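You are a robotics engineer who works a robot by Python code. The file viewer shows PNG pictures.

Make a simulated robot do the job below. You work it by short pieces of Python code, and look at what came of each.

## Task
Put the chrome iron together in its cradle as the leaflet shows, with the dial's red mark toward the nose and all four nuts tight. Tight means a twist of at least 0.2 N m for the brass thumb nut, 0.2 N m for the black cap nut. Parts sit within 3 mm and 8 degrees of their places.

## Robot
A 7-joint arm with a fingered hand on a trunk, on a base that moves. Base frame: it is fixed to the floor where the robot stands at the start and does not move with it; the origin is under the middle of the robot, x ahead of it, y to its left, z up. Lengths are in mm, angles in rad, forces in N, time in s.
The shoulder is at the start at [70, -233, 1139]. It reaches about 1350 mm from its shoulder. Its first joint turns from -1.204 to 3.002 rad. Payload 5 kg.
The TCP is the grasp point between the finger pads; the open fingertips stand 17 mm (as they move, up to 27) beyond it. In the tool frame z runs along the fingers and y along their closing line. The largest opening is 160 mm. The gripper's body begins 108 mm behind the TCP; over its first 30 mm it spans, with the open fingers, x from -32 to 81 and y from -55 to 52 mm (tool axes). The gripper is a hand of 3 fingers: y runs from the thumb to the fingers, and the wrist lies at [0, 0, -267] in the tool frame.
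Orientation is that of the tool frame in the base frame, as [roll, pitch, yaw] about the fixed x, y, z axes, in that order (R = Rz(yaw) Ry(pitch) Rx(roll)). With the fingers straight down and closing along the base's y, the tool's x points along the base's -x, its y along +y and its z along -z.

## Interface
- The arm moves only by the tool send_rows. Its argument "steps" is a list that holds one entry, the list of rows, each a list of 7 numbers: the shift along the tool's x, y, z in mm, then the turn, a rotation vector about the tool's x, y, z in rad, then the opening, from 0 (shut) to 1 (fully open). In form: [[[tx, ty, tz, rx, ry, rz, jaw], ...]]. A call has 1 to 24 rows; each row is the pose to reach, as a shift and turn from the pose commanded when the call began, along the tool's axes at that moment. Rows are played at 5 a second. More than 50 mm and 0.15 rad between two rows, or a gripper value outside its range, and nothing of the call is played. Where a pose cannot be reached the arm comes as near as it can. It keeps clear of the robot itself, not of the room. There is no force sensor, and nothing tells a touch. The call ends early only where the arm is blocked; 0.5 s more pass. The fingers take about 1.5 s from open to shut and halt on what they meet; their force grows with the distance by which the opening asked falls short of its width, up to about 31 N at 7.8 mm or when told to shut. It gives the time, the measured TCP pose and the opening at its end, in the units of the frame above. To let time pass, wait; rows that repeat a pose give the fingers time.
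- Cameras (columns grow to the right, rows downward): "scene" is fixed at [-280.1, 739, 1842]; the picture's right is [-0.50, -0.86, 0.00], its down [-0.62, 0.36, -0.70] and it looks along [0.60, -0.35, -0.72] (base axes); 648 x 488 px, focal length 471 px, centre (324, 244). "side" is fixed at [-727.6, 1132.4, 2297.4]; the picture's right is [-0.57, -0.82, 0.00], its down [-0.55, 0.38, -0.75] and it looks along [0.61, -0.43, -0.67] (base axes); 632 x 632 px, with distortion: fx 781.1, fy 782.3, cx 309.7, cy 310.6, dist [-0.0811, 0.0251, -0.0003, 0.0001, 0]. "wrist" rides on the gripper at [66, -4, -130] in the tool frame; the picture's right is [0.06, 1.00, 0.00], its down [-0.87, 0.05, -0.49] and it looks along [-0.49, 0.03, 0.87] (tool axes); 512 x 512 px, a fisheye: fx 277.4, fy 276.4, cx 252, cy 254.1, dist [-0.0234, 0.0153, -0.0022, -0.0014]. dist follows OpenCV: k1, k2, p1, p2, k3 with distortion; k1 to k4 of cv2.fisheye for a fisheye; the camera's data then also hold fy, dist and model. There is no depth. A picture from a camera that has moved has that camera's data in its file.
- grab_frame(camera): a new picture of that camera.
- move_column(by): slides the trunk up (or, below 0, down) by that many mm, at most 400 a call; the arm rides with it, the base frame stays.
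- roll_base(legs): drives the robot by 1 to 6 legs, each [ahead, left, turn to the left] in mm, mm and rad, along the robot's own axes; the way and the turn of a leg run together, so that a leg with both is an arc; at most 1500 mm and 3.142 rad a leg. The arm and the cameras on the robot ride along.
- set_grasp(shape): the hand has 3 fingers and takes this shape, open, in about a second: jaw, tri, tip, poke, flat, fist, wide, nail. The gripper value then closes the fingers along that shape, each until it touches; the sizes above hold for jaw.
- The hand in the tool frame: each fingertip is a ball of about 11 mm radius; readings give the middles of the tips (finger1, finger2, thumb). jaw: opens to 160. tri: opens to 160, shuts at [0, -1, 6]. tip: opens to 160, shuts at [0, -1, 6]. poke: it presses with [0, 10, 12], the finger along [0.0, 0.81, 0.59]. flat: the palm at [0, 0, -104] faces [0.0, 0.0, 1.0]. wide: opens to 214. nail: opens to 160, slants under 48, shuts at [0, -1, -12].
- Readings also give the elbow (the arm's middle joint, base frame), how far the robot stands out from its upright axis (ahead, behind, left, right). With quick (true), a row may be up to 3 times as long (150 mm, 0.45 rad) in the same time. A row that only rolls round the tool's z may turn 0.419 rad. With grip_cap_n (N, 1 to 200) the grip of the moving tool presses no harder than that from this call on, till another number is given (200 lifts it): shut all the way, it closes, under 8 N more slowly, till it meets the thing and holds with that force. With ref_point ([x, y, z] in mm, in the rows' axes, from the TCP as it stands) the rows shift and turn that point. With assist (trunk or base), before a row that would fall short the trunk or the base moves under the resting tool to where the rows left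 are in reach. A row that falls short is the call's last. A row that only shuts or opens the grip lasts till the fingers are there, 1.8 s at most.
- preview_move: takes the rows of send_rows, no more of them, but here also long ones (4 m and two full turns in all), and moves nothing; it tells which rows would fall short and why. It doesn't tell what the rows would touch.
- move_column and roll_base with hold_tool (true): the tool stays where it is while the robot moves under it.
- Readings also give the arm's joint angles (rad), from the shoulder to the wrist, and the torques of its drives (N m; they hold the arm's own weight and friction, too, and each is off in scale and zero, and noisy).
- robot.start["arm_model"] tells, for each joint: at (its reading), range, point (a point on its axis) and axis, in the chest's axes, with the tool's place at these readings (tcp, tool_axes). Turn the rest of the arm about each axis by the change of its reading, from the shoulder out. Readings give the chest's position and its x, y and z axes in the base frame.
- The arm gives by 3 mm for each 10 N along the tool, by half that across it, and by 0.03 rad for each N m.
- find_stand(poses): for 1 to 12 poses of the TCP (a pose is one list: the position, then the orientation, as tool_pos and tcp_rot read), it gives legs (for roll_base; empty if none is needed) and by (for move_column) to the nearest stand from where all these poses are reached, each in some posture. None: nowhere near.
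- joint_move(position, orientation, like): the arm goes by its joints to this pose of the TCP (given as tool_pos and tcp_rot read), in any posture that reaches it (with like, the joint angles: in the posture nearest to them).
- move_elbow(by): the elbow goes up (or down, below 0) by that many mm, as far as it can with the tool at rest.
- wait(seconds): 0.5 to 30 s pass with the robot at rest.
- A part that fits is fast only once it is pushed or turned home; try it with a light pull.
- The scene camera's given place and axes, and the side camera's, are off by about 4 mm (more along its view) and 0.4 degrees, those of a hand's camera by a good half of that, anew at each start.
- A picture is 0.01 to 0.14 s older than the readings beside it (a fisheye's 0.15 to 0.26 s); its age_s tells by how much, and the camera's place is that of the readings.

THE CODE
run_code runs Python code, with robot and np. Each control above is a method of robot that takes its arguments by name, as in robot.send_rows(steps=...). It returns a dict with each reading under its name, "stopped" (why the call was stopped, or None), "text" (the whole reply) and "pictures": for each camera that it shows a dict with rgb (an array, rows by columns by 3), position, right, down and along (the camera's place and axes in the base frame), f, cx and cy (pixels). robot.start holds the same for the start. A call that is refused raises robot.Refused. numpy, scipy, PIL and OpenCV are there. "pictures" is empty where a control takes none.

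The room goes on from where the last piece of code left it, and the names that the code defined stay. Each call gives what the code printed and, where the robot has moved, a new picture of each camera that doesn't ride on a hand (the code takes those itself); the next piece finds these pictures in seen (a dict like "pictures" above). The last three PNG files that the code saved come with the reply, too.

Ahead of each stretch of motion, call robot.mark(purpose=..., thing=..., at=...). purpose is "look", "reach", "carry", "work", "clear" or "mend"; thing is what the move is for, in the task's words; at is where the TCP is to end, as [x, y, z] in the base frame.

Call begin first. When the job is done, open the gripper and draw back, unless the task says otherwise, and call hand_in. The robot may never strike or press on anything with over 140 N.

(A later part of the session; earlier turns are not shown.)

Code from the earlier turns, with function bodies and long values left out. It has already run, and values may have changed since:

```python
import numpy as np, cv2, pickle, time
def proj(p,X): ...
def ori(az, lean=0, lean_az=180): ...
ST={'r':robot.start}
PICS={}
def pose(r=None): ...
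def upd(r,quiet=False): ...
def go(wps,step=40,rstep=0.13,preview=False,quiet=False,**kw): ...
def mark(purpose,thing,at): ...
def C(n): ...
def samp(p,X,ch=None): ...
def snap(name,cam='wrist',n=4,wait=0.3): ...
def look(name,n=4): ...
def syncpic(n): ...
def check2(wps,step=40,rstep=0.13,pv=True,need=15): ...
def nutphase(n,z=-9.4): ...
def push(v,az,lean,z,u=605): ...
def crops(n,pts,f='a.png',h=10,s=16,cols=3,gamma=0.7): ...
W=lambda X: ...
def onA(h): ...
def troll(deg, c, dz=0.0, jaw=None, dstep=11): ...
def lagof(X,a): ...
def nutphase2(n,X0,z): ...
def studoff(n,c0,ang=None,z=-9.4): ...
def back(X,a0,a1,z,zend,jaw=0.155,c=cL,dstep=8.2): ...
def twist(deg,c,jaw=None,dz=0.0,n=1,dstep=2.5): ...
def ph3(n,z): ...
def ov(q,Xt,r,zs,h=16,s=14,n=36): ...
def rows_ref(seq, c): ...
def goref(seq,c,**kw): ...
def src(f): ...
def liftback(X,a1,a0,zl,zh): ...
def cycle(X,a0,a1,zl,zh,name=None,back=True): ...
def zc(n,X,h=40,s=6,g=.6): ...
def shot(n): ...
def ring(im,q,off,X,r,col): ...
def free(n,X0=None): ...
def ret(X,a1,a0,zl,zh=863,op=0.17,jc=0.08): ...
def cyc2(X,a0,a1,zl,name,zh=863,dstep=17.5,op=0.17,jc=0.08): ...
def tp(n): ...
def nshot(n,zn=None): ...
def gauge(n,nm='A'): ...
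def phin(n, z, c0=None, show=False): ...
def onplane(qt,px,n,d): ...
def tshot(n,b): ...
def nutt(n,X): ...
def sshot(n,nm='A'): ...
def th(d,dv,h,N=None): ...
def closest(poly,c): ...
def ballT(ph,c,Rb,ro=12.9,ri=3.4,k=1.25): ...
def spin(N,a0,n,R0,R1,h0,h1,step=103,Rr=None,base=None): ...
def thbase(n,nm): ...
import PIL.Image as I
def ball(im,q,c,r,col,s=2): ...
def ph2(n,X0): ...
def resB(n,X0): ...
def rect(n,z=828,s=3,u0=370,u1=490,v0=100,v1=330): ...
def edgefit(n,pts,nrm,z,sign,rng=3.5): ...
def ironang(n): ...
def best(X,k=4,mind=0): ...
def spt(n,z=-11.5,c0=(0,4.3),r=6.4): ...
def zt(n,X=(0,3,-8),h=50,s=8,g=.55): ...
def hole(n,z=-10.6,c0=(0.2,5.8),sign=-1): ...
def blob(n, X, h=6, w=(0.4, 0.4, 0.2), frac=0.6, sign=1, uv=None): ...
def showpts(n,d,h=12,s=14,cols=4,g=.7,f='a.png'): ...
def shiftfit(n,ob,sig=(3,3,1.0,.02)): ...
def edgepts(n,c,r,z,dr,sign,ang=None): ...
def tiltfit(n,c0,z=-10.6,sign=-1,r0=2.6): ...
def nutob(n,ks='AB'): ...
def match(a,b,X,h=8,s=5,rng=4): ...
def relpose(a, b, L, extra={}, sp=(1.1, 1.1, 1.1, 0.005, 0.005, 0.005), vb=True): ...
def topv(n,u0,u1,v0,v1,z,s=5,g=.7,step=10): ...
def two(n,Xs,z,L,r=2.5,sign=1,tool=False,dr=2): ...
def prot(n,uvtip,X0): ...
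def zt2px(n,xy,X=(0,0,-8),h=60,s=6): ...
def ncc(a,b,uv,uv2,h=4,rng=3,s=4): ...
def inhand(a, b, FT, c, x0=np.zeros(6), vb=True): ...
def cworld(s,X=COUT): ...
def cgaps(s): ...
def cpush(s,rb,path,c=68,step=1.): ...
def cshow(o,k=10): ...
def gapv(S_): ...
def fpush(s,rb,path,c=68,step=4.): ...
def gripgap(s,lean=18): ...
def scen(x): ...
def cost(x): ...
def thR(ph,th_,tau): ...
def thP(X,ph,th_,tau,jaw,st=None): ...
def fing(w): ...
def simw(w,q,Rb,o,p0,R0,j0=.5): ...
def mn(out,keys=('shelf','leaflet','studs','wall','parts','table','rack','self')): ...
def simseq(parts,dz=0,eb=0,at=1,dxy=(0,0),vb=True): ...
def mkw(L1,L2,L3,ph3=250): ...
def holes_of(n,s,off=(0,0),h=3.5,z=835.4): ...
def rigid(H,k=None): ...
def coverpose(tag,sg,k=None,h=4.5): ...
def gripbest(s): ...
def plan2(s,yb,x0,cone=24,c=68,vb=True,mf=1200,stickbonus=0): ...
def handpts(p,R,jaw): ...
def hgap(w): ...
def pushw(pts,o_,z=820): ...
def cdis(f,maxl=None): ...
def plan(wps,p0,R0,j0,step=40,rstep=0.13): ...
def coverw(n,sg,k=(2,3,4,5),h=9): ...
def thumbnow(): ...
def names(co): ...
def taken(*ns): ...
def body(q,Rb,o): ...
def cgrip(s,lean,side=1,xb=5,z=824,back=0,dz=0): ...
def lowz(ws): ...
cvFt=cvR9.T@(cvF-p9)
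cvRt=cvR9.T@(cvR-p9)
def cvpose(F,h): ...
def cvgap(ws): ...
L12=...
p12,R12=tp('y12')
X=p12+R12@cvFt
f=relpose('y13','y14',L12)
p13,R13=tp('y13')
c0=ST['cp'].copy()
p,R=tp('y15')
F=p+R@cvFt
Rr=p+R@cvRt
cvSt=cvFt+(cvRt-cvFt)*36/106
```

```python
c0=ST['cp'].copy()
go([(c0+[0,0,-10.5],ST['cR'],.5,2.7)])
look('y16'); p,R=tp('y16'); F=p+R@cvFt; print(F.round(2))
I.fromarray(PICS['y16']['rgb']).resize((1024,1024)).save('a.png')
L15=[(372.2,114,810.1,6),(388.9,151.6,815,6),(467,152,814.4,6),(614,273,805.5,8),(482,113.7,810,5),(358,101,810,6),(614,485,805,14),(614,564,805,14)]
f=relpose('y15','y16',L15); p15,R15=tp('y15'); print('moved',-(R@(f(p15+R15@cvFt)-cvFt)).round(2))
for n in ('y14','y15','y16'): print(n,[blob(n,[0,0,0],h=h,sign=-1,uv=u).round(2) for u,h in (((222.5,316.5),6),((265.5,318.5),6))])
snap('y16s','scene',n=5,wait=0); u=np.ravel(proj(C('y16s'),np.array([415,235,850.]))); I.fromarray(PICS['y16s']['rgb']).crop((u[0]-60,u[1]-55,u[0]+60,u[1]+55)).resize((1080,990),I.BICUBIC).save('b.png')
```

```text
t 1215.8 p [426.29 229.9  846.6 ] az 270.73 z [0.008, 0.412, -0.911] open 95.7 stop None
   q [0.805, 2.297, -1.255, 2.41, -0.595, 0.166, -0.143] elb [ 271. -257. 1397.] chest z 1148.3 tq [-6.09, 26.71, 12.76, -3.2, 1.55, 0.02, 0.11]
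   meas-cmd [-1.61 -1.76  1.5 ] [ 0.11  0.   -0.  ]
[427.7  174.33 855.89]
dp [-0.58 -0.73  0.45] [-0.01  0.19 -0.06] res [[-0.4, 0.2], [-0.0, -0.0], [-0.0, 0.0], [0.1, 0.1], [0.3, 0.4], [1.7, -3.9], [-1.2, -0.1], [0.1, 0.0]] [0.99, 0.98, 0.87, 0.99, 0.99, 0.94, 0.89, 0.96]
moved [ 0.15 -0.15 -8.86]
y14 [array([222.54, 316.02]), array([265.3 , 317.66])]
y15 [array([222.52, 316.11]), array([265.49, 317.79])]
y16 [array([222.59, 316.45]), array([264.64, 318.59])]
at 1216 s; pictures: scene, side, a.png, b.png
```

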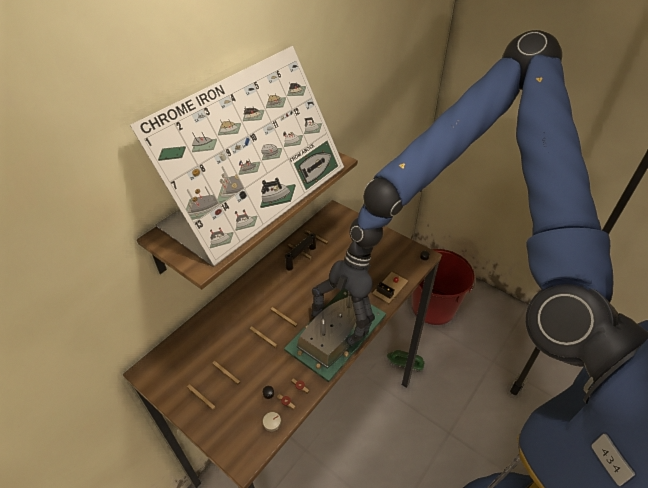

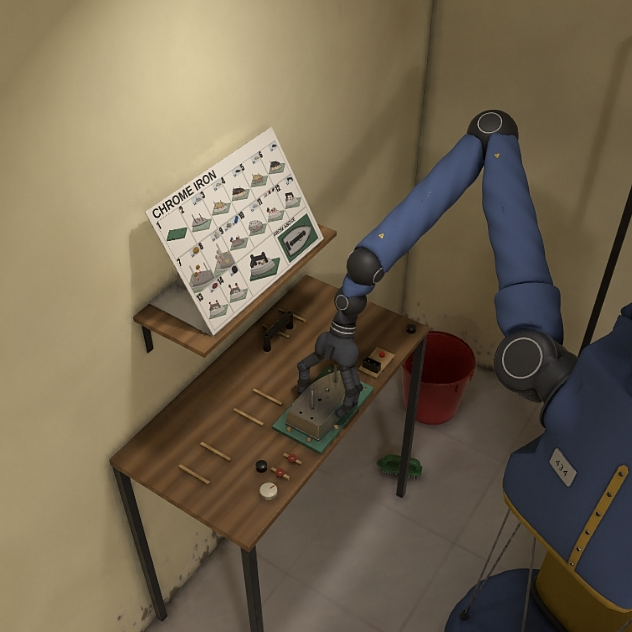

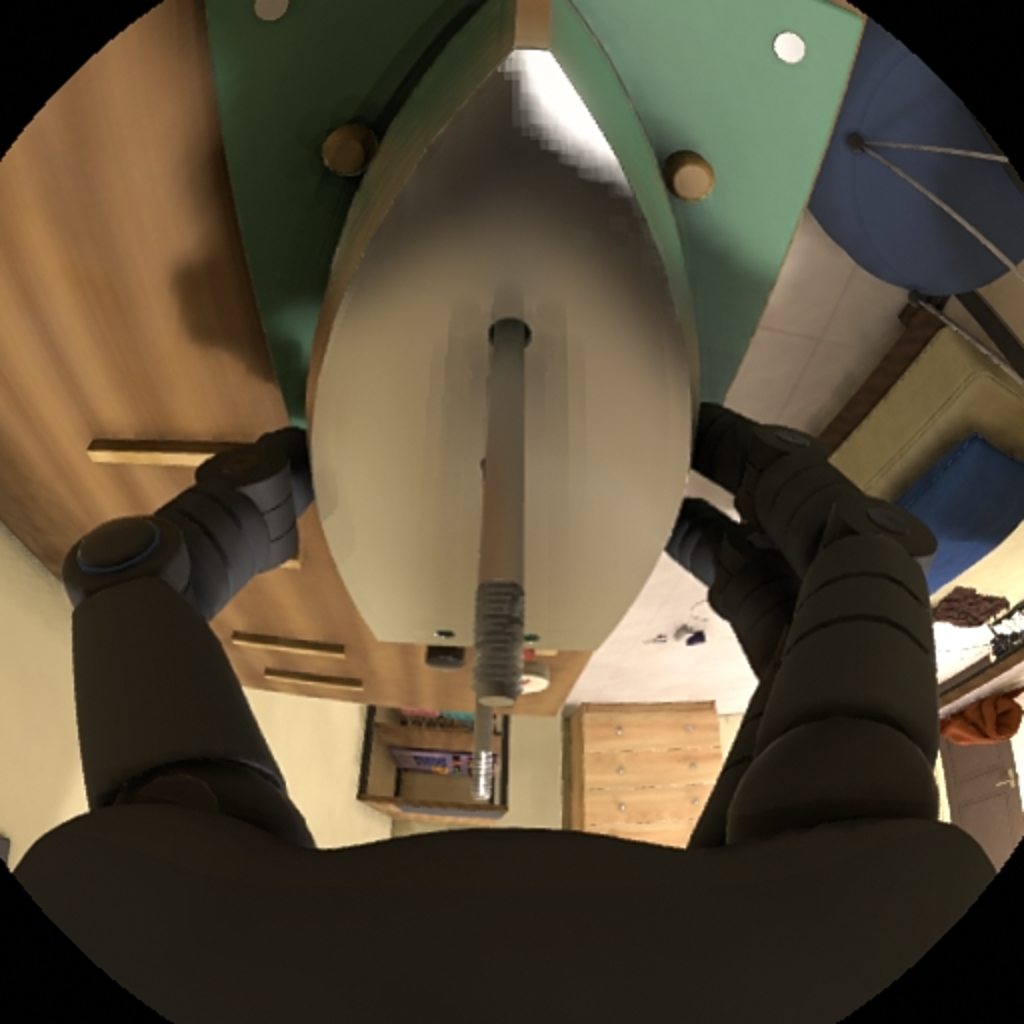

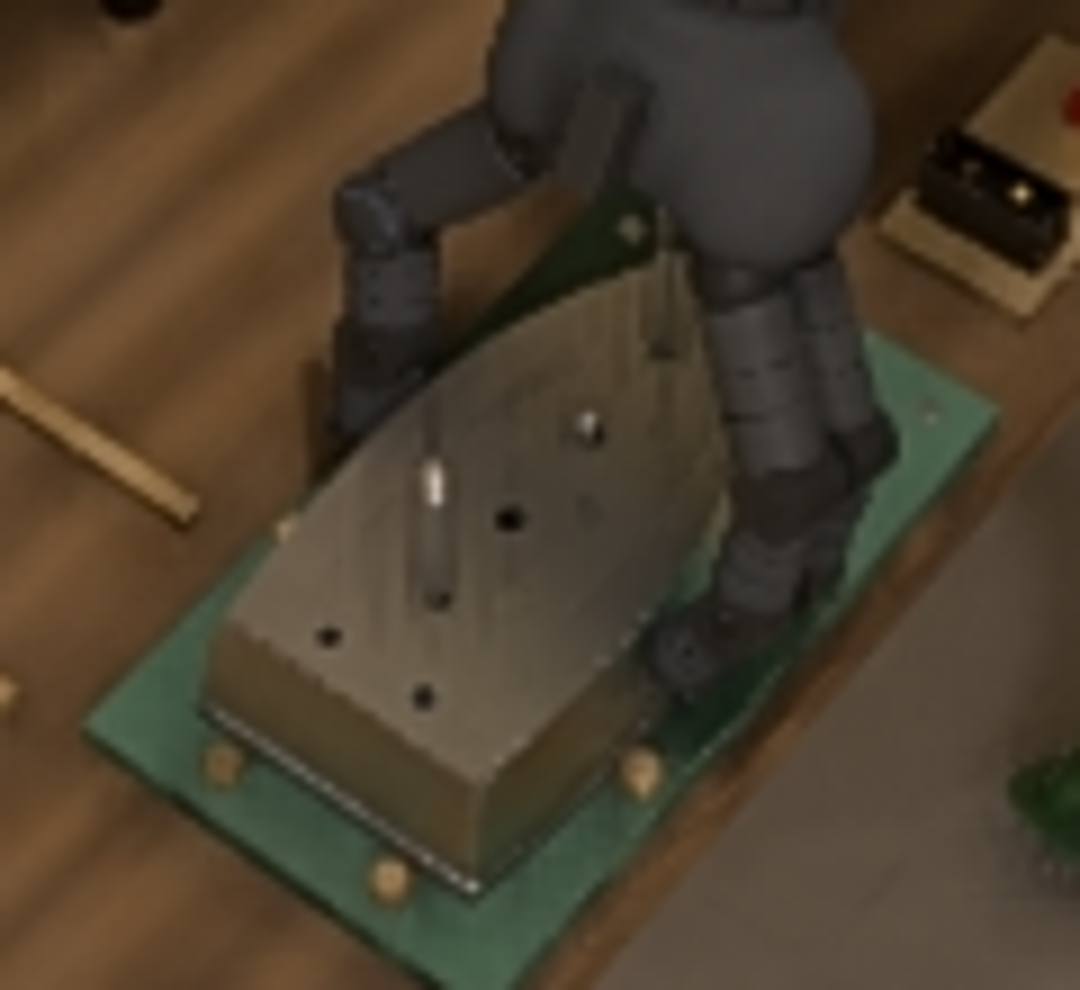

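```python
mark('clear','chrome cover',[428,200,960])
go([(ST['cp'],ST['cR'],.8)])
look('y17'); p,R=tp('y17')
f=relpose('y16','y17',L15); p15,R15=tp('y16'); print('hand moved',-(R@(f(p15+R15@cvFt)-cvFt)).round(2))
for n in ('y16','y17'): print(n,[blob(n,[0,0,0],h=h,sign=-1,uv=u).round(2) for u,h in (((222.5,316.5),6),)])
I.fromarray(np.hstack([PICS['y16']['rgb'],PICS['y17']['rgb']])).resize((1536,768)).save('a.png')
ims=[]
for n in ('h1','h11','v0','w0','x3','y0'):
    if n in PICS:
        u=np.ravel(proj(C(n),np.array([400,14,822.]))); im=np.array(I.fromarray(PICS[n]['rgb']).crop((u[0]-70,u[1]-70,u[0]+70,u[1]+70)).resize((490,490),I.BICUBIC)); im=np.ascontiguousarray((255*(im/255.)**.55).astype(np.uint8)); cv2.putText(im,n,(5,20),0,.7,(255,255,0),2); ims.append(im); print(n,C(n)['position'].round())
while len(ims)<6: ims.append(ims[0]*0)
I.fromarray(np.vstack([np.hstack(ims[:3]),np.hstack(ims[3:])])).save('b.png')
print([k for k in PICS if k.startswith('L')])
```

```text
t 1217.7 p [426.15 230.38 846.2 ] az 270.73 z [0.011, 0.416, -0.909] open 127.0 stop None
   q [0.81, 2.299, -1.262, 2.412, -0.588, 0.161, -0.148] elb [ 272. -257. 1398.] chest z 1148.3 tq [-5.8, 27.66, 13.47, -3.38, 1.47, -0.01, 0.18]
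   meas-cmd [-1.74 -1.28  1.1 ] [ 0.35 -0.15 -0.07]
dp [ 0.05 -0.17  0.12] [0.08 0.05 0.15] res [[-0.4, 0.1], [-0.3, 0.1], [0.0, 0.0], [0.1, 0.2], [0.3, 0.1], [1.4, -0.7], [0.0, 0.1], [-0.2, -0.1]] [0.99, 0.98, 0.96, 0.99, 0.99, 0.99, 0.85, 0.98]
hand moved [-0.08  0.26 -0.48]
y16 [array([222.59, 316.45])]
y17 [array([221.65, 316.08])]
h1 [537.  -9. 953.]
h11 [456. -14. 982.]
v0 [ 360. -176.  980.]
w0 [533.  36. 966.]
x3 [ 409.  136. 1011.]
y0 [ 547.  145. 1074.]
['L1', 'L2', 'L3', 'L4', 'L5', 'L6', 'L7', 'L7b', 'L4c', 'L5c', 'L6c', 'L7c']
at 1218 s; pictures: scene, side, a.png, b.png
```

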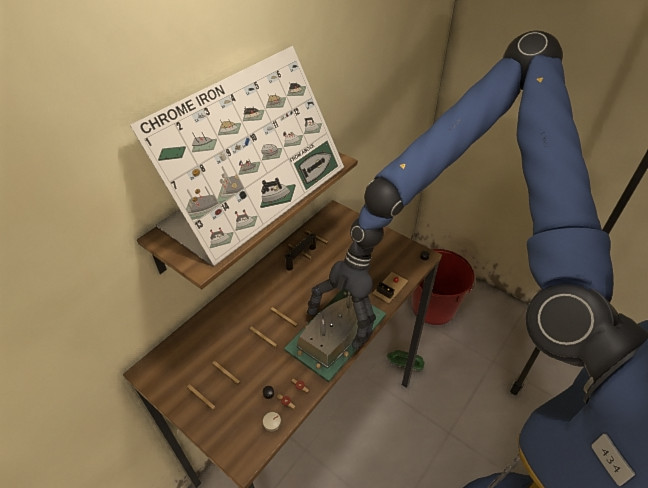

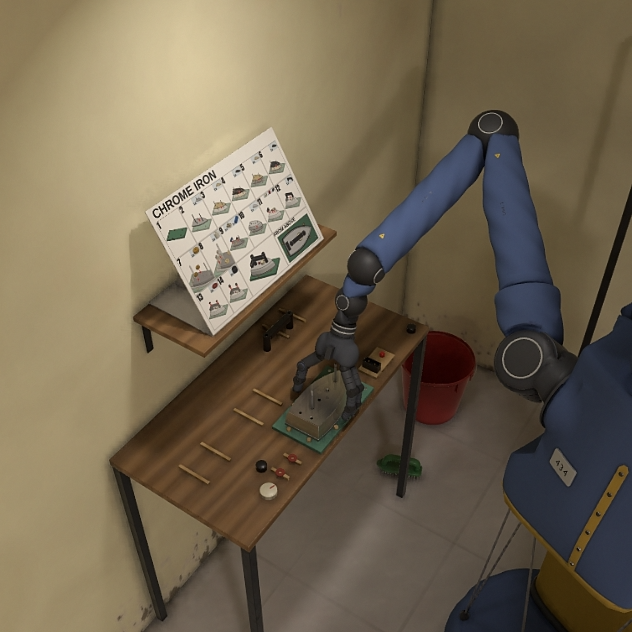

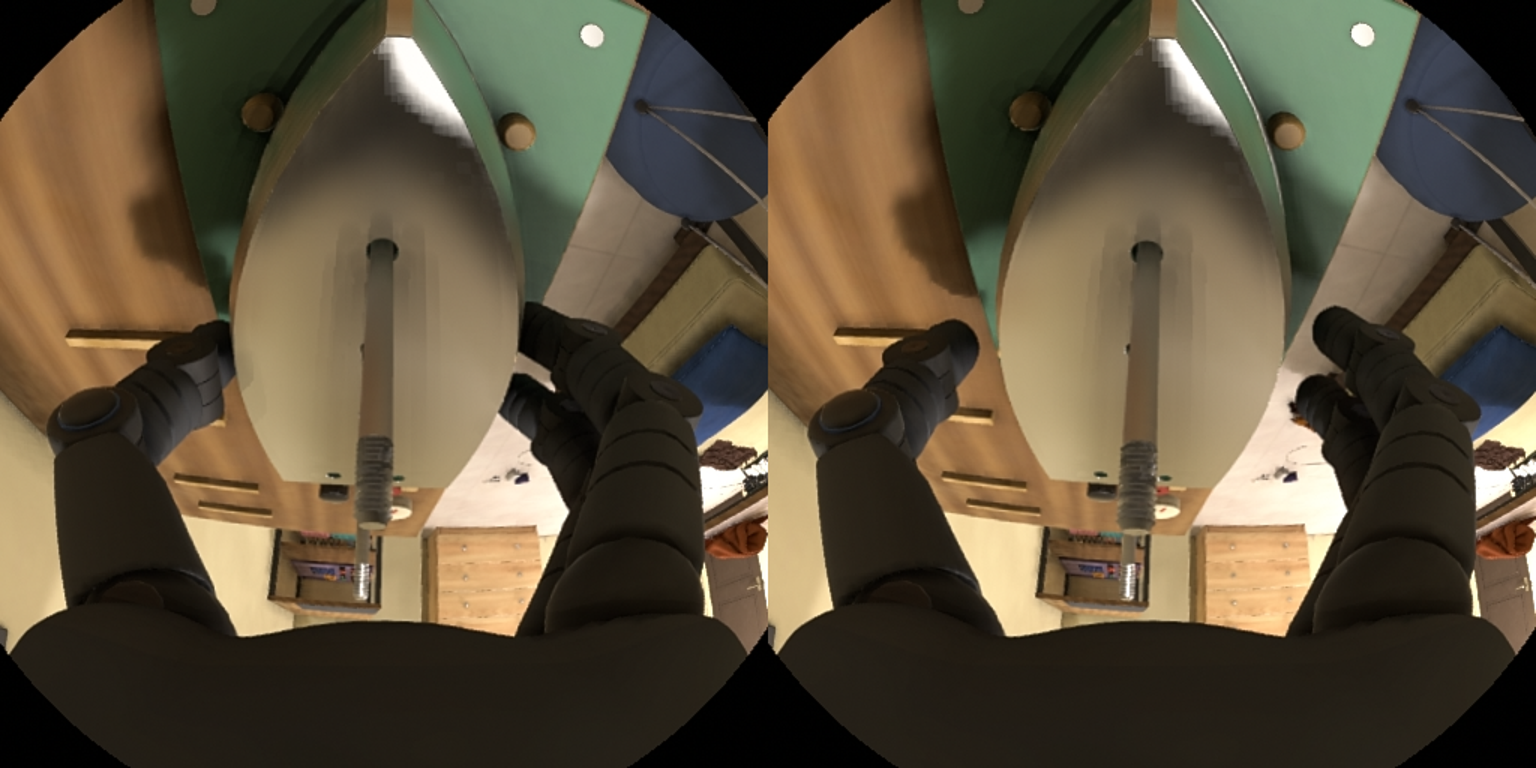

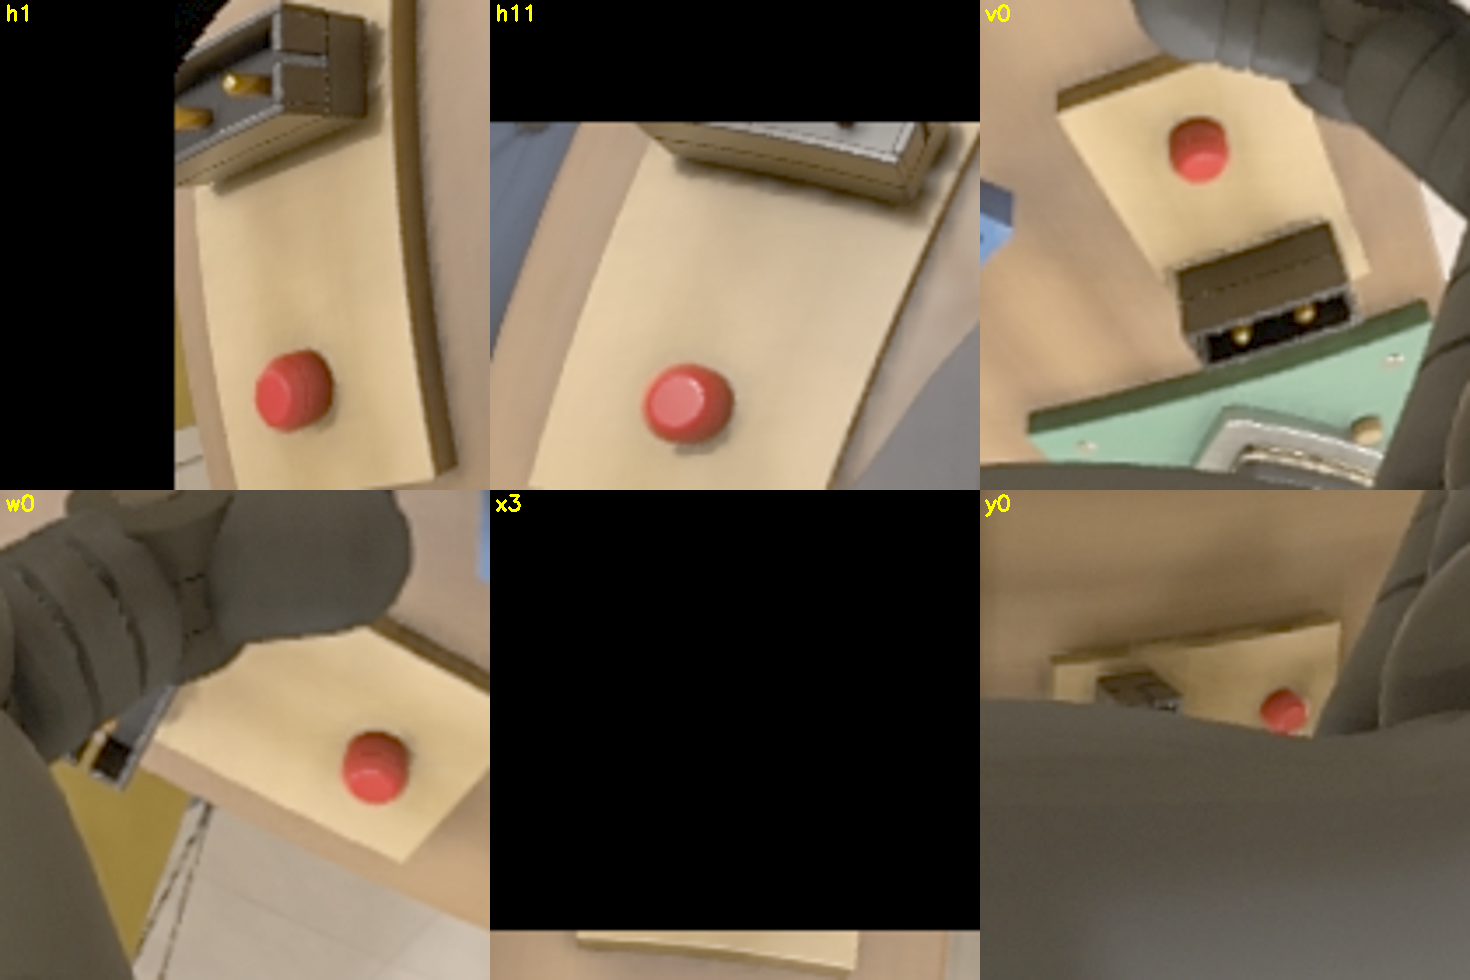

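```python
ims=[]
for n in ('L4','L5','L6','L7'):
    ims.append(np.rot90(PICS[n]['rgb'],2))
I.fromarray(np.vstack([np.hstack(ims[:2]),np.hstack(ims[2:])])).save('a.png')
def lfl(n,a0,a1,b0,b1,s=6):
    nn=np.array([165,0,255.])/np.hypot(255,165); A_,B_=np.meshgrid(np.arange(a1,a0,-1/s),np.arange(b1,b0,-1/s))
    X=np.array([562,0,1141.])+B_[...,None]*nn+A_[...,None]*np.array([0,1.,0]); return np.clip(samp(C(n),X),0,255).astype(np.uint8)
I.fromarray(np.vstack([lfl(n,0,445,0,200,s=3) for n in ('L5','L6')])).save('b.png')
```

```text
at 1218 s; pictures: a.png, b.png
```

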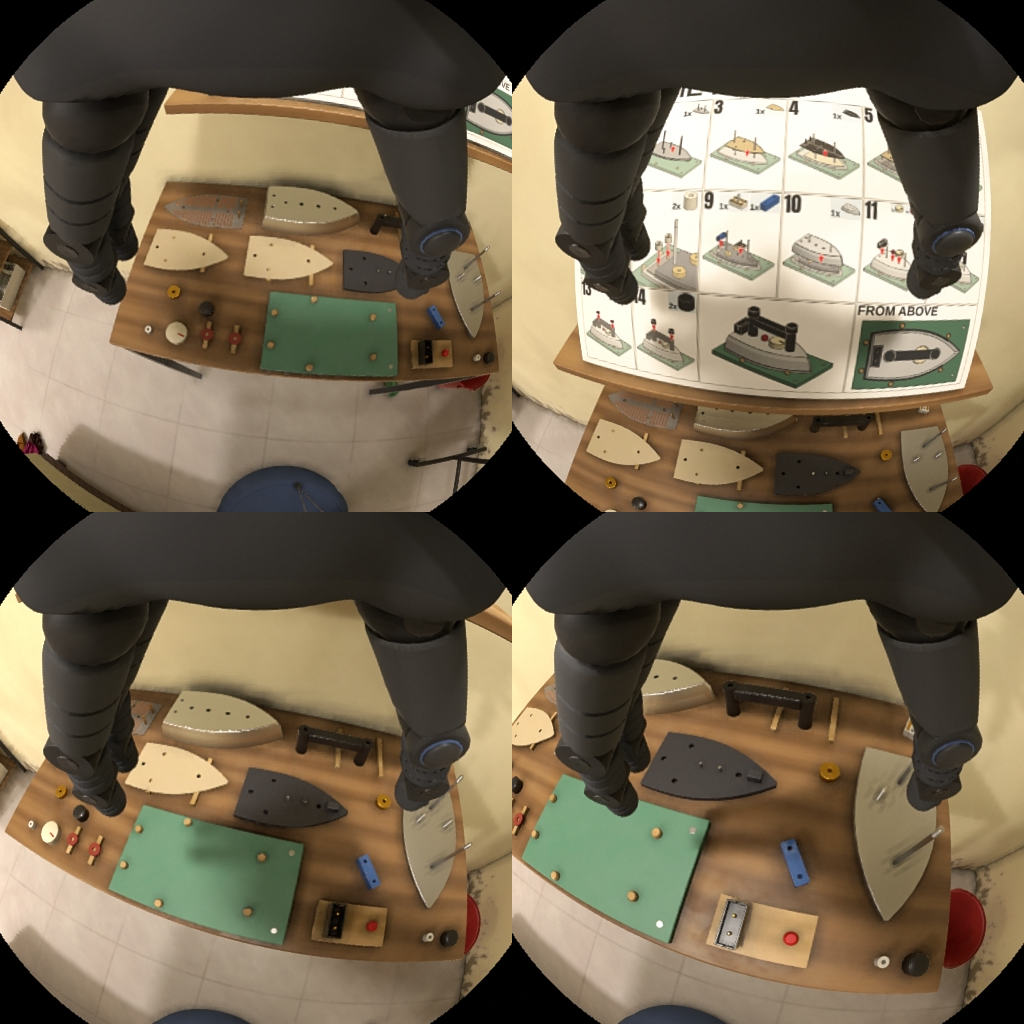

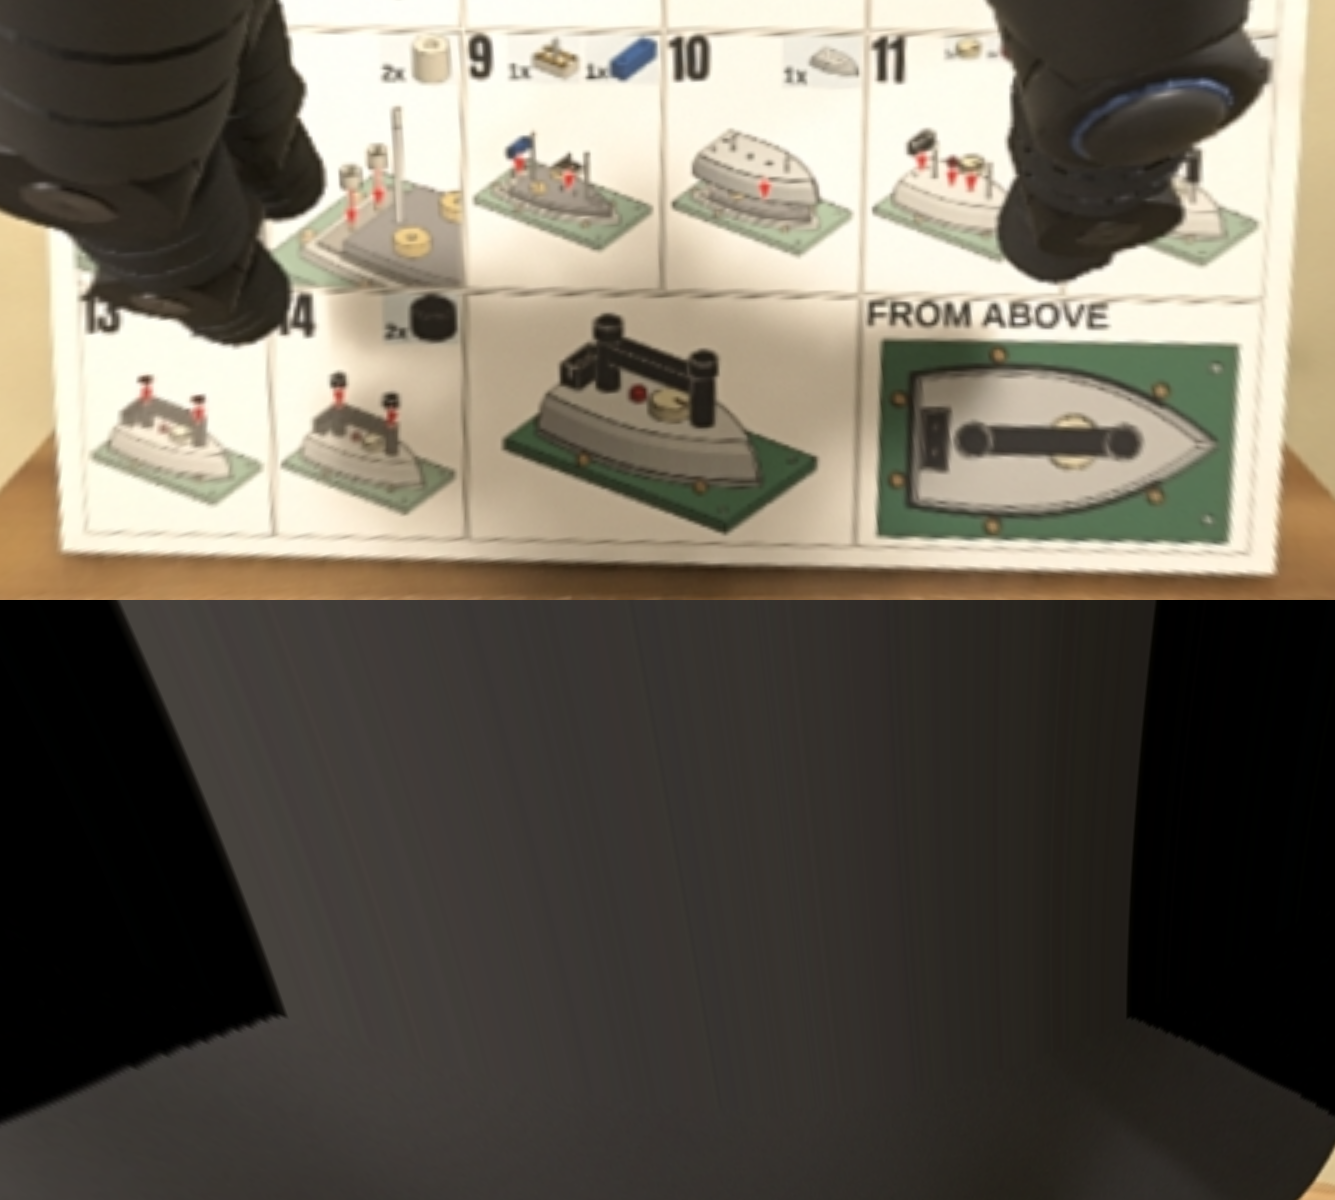

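```python
ims=[]
for n in ('h1','h11','v0','w0','L7'):
    ims.append(np.vstack([topv(n,385,415,-29,1,z,s=10,step=5,g=.6)[:300,:300] for z in (810,818,822)]))
I.fromarray(np.hstack(ims)).save('a.png')
ims=[]
for n in ('v0','L7','L6','y7'):
    ims.append(np.vstack([topv(n,365,435,20,65,z,s=5,step=5,g=.45)[:225,:350] for z in (810,830,836,842)]))
I.fromarray(np.hstack(ims[:3])).save('b.png')
wL=[(ST['cp']+[0,-12,55],ST['cR'],.8,28),(np.r_[420,110,930],ori(270,14,270),.7),(np.r_[403,10,900],ori(270,3,270),.4),(np.r_[405,-14,868],ori(270),.22)]
syncpic('y17'); print(lowz(wL)); print(check2(wL+[(np.r_[405,-14,810],ori(270),.22)],pv=False))
```

```text
(845, 170, 47)
sim q [ 0.95  2.45 -1.45  2.38 -1.03  0.11 -0.42] elb [ 192. -317. 1384.] err 0.0 {'shelf': 86, 'studs': 26, 'parts': 60, 'leaflet': 87} margin 0.02 j2
True
at 1218 s; pictures: a.png, b.png
```

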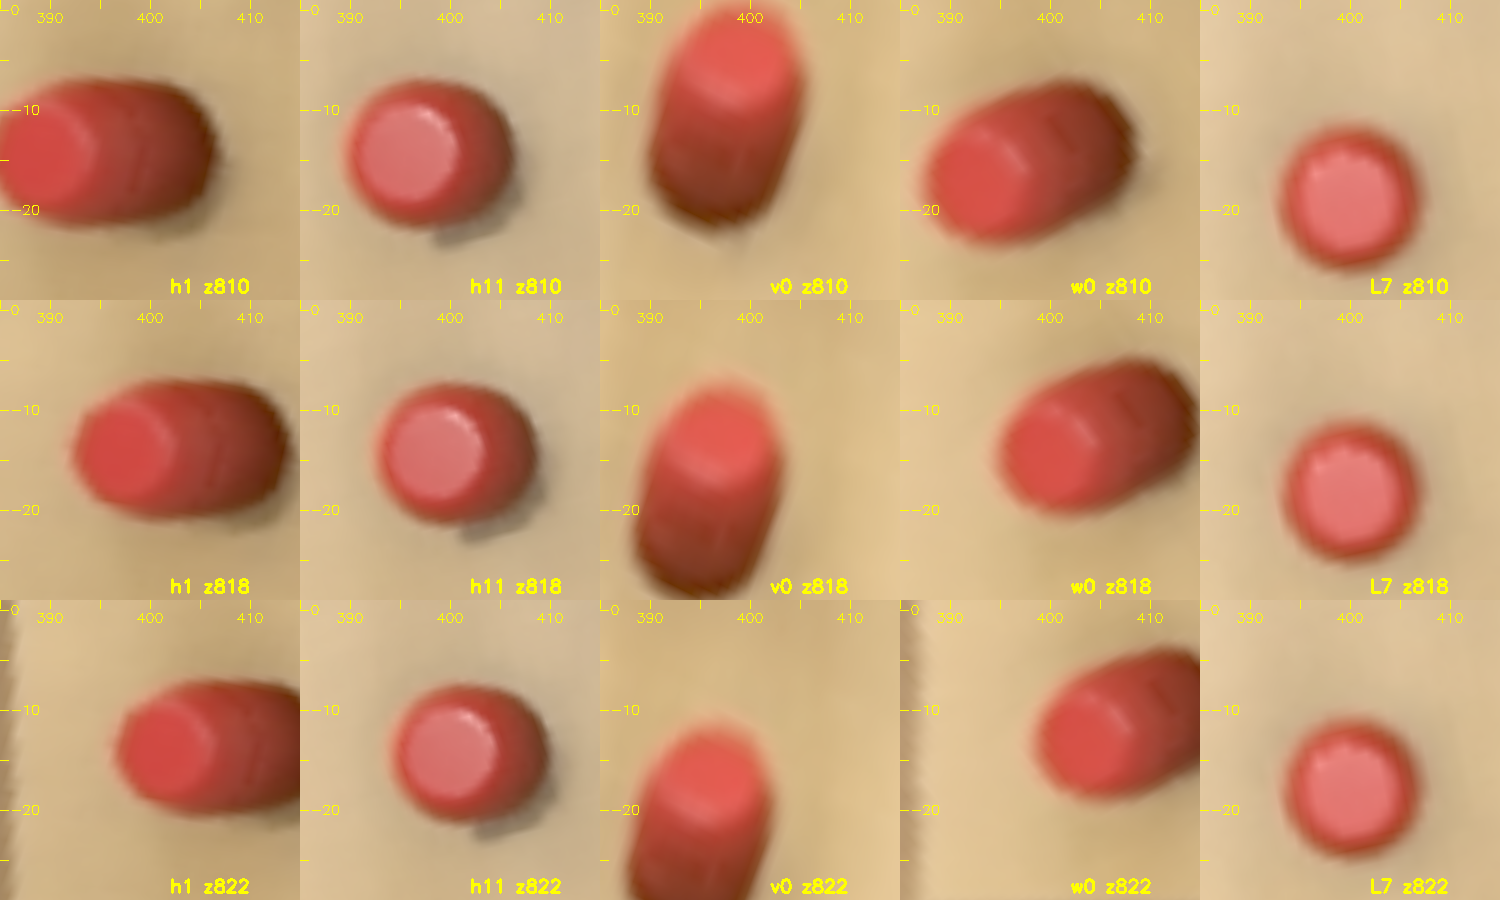

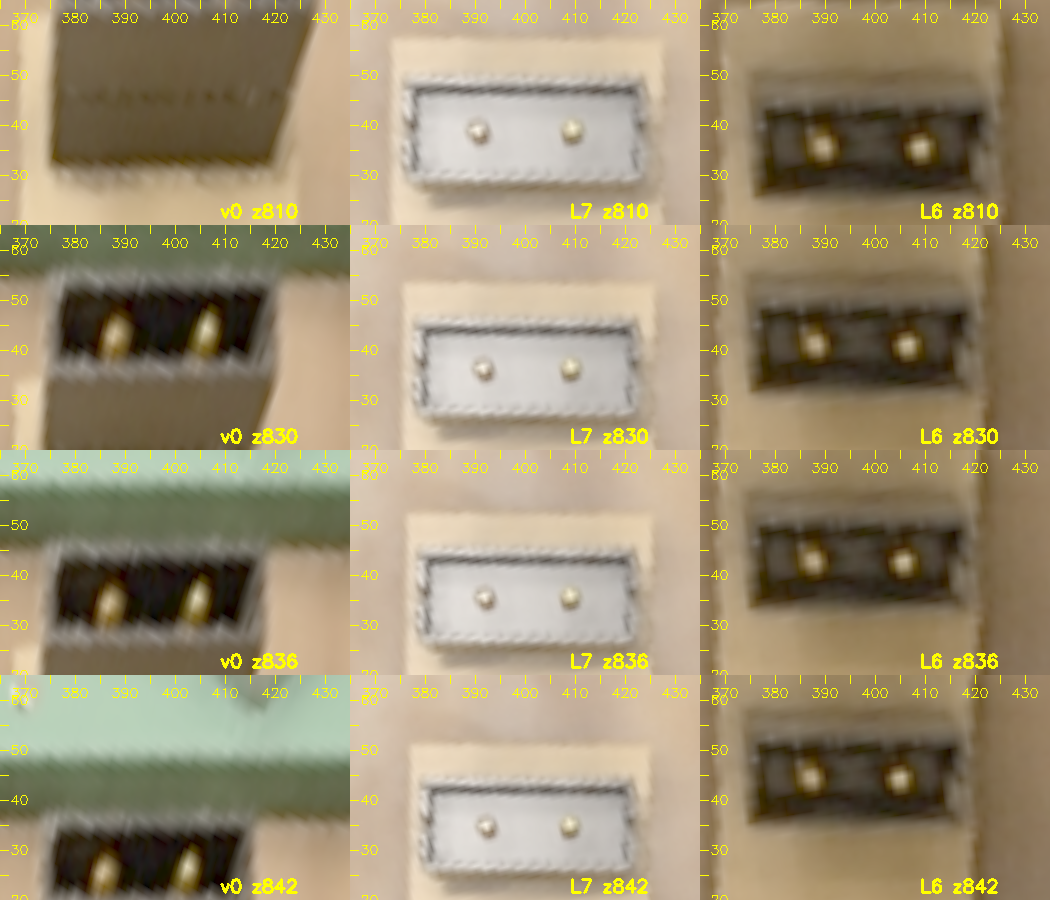

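```python
upd(robot.move_column(by=120.),True)
look('z0'); syncpic('z0'); print(pose()[0],ST['r']['chest position'])
I.fromarray(PICS['z0']['rgb']).resize((1024,1024)).save('a.png')
wL=[(np.r_[412,80,945],ori(270,10,270),.55),(np.r_[405,-5,900],ori(270,0,270),.3),(np.r_[404,-14.3,850],ori(270),.2)]
print(lowz(wL)); print(check2(wL+[(np.r_[404,-14.3,810],ori(270),.2)],pv=False))
```

```text
[427.09 230.88 966.4 ] [-313.0, 62.3, 1266.9]
(827, 196, 47)
sim q [ 0.7   2.27 -1.66  2.33 -0.64 -0.08 -0.43] elb [ 298. -243. 1514.] err 0.0 {'parts': 60} margin 0.10 j4
True
at 1221 s; pictures: scene, side, a.png
```

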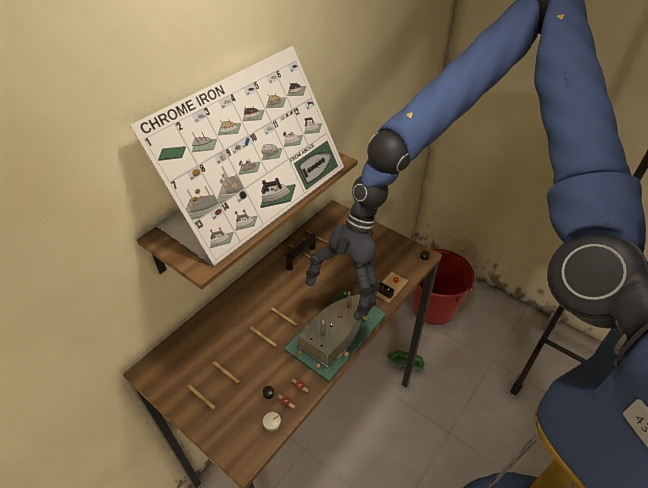

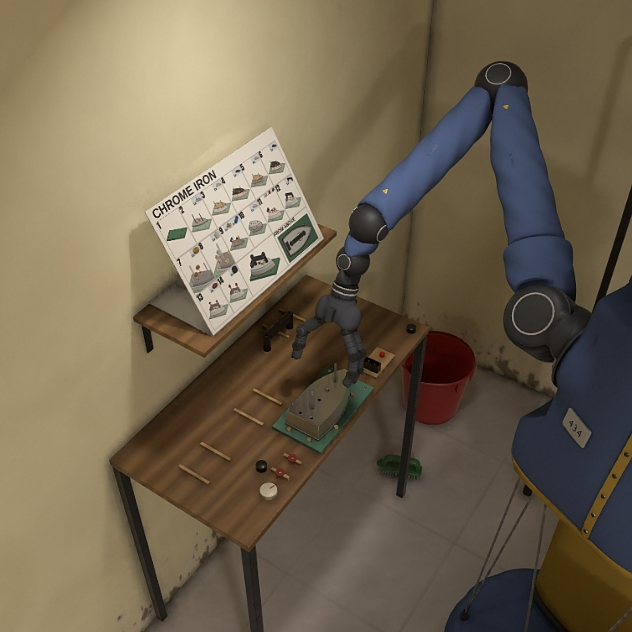

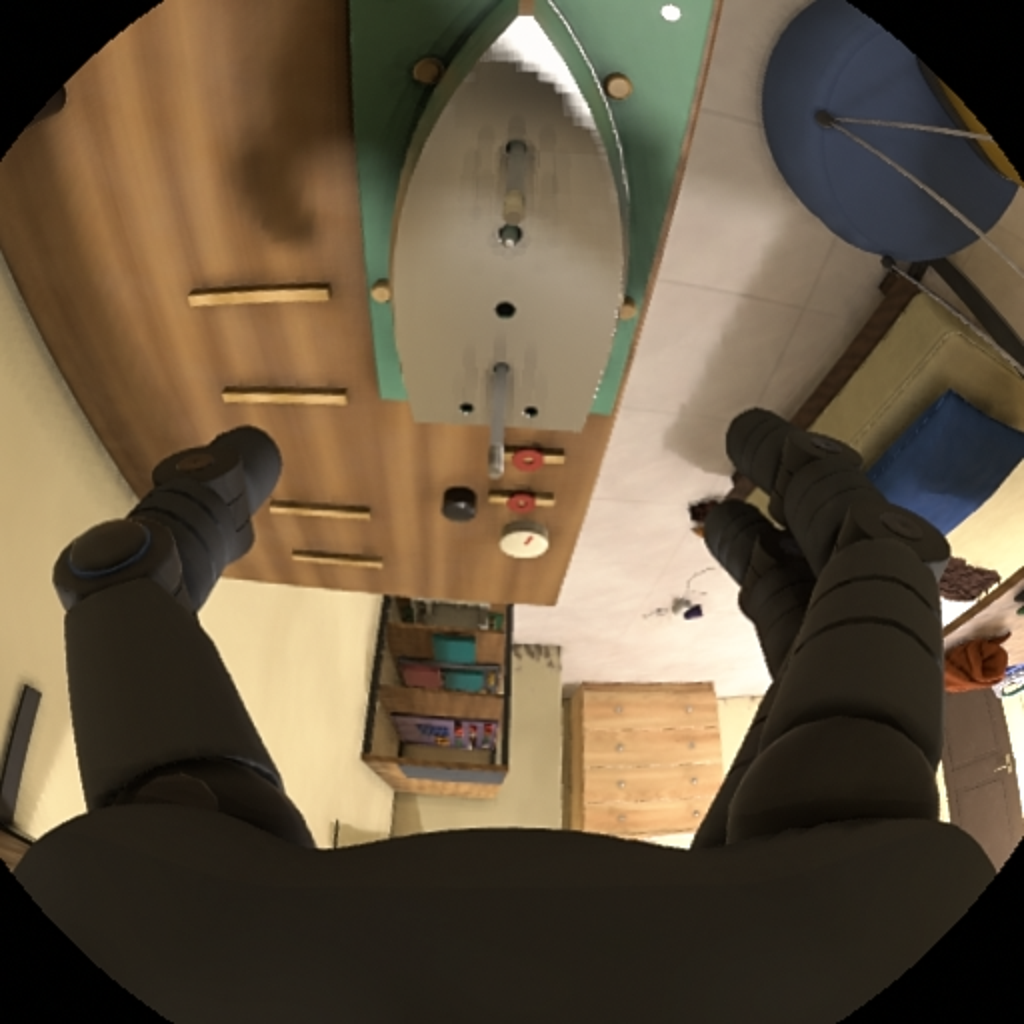

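```python
mark('reach','red lamp',[404,-14.3,810])
wL=[(np.r_[412,80,945],ori(270,10,270),.55),(np.r_[405,-5,900],ori(270,0,270),.3),(np.r_[404,-14.3,840],ori(270),.2,25)]
go(wL)
look('z1')
I.fromarray(PICS['z1']['rgb']).resize((1024,1024)).save('a.png')
I.fromarray(np.hstack([topv('z1',380,420,-34,6,z,s=14,step=5,g=.6)[:560,:560] for z in (809.3,819)])).save('b.png')
print(ST['r']['fingertips'])
```

```text
t 1223.1 p [402.72 -14.19 840.  ] az 270.16 z [-0.004, 0.002, -1.0] open 34.5 stop None
   q [0.689, 2.321, -1.614, 2.347, -0.656, -0.04, -0.424] elb [ 275. -241. 1543.] chest z 1268.3 tq [-11.01, 32.03, 9.28, -1.52, -0.03, -0.15, 0.09]
   meas-cmd [-1.28  0.11  0.  ] [0.11 0.21 0.16]
[[15.2, 26.3, -12.0], [-15.4, 26.0, -12.4], [0.0, -28.5, -13.6]]
at 1224 s; pictures: scene, side, a.png, b.png
```

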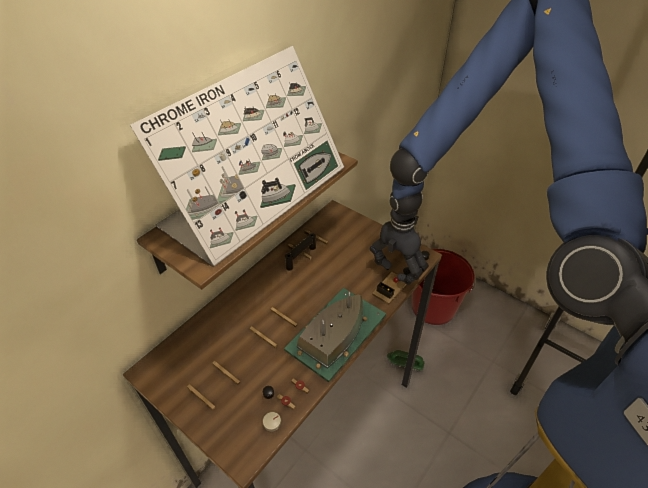

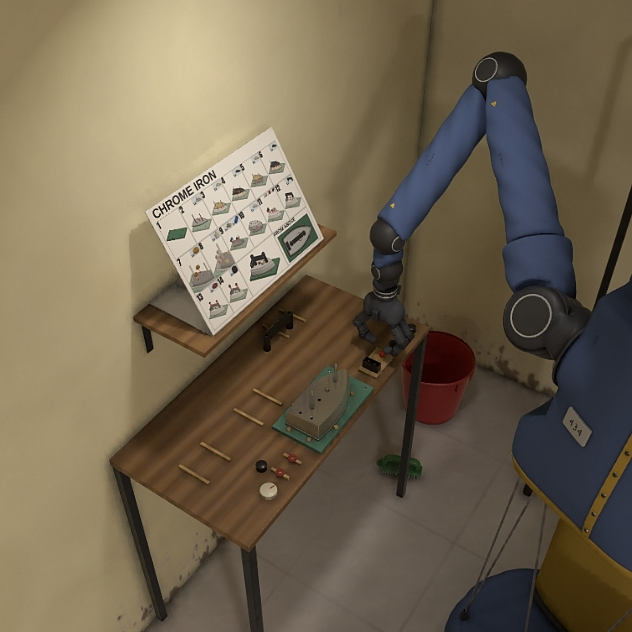

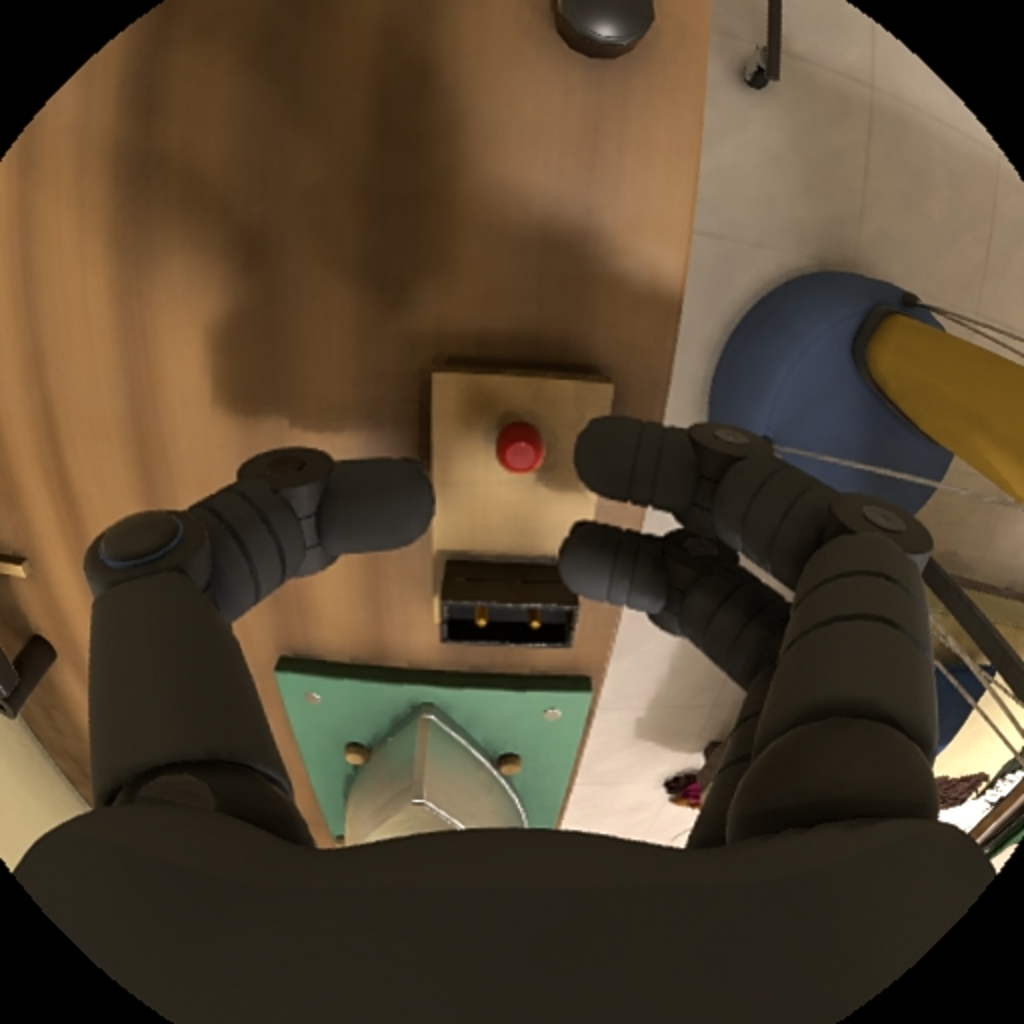

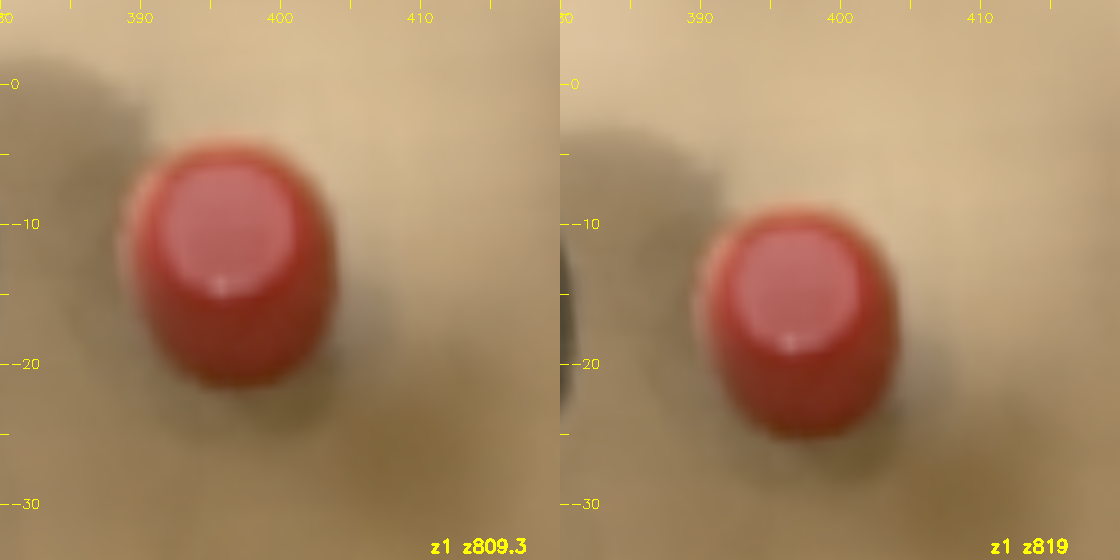

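```python
ks=[k for k in PICS if k[0]=='v' and k[1:].isdigit()]; print([(k,tp(k)[0].round().tolist()) for k in ks]); print(PICS['v2'].keys())
ims=[zt(k,h=55,s=4,g=.45) for k in ks[:12]]
while len(ims)%4: ims.append(ims[0]*0)
I.fromarray(np.vstack([np.hstack(ims[i:i+4]) for i in range(0,len(ims),4)])).save('a.png')
```

```text
[('v0', [389.0, -115.0, 850.0]), ('v1', [386.0, -114.0, 801.0]), ('v2', [388.0, -115.0, 799.0]), ('v3', [388.0, -115.0, 829.0]), ('v4', [437.0, 329.0, 852.0]), ('v5', [446.0, 302.0, 851.0]), ('v6', [445.0, 301.0, 840.0]), ('v7', [445.0, 301.0, 840.0]), ('v8', [393.0, 558.0, 831.0]), ('v9', [395.0, 556.0, 799.0]), ('v10', [395.0, 556.0, 798.0]), ('v11', [415.0, 327.0, 869.0]), ('v12', [410.0, 302.0, 850.0]), ('v13', [410.0, 303.0, 839.0]), ('v14', [408.0, 303.0, 872.0])]
dict_keys(['position', 'right', 'down', 'along', 'f', 'cx', 'cy', 'fy', 'dist', 'model', 'age_s', 'rgb', 'tp', 'tR', 'tips', 'q', 'cp', 'cR'])
at 1224 s; pictures: a.png
```

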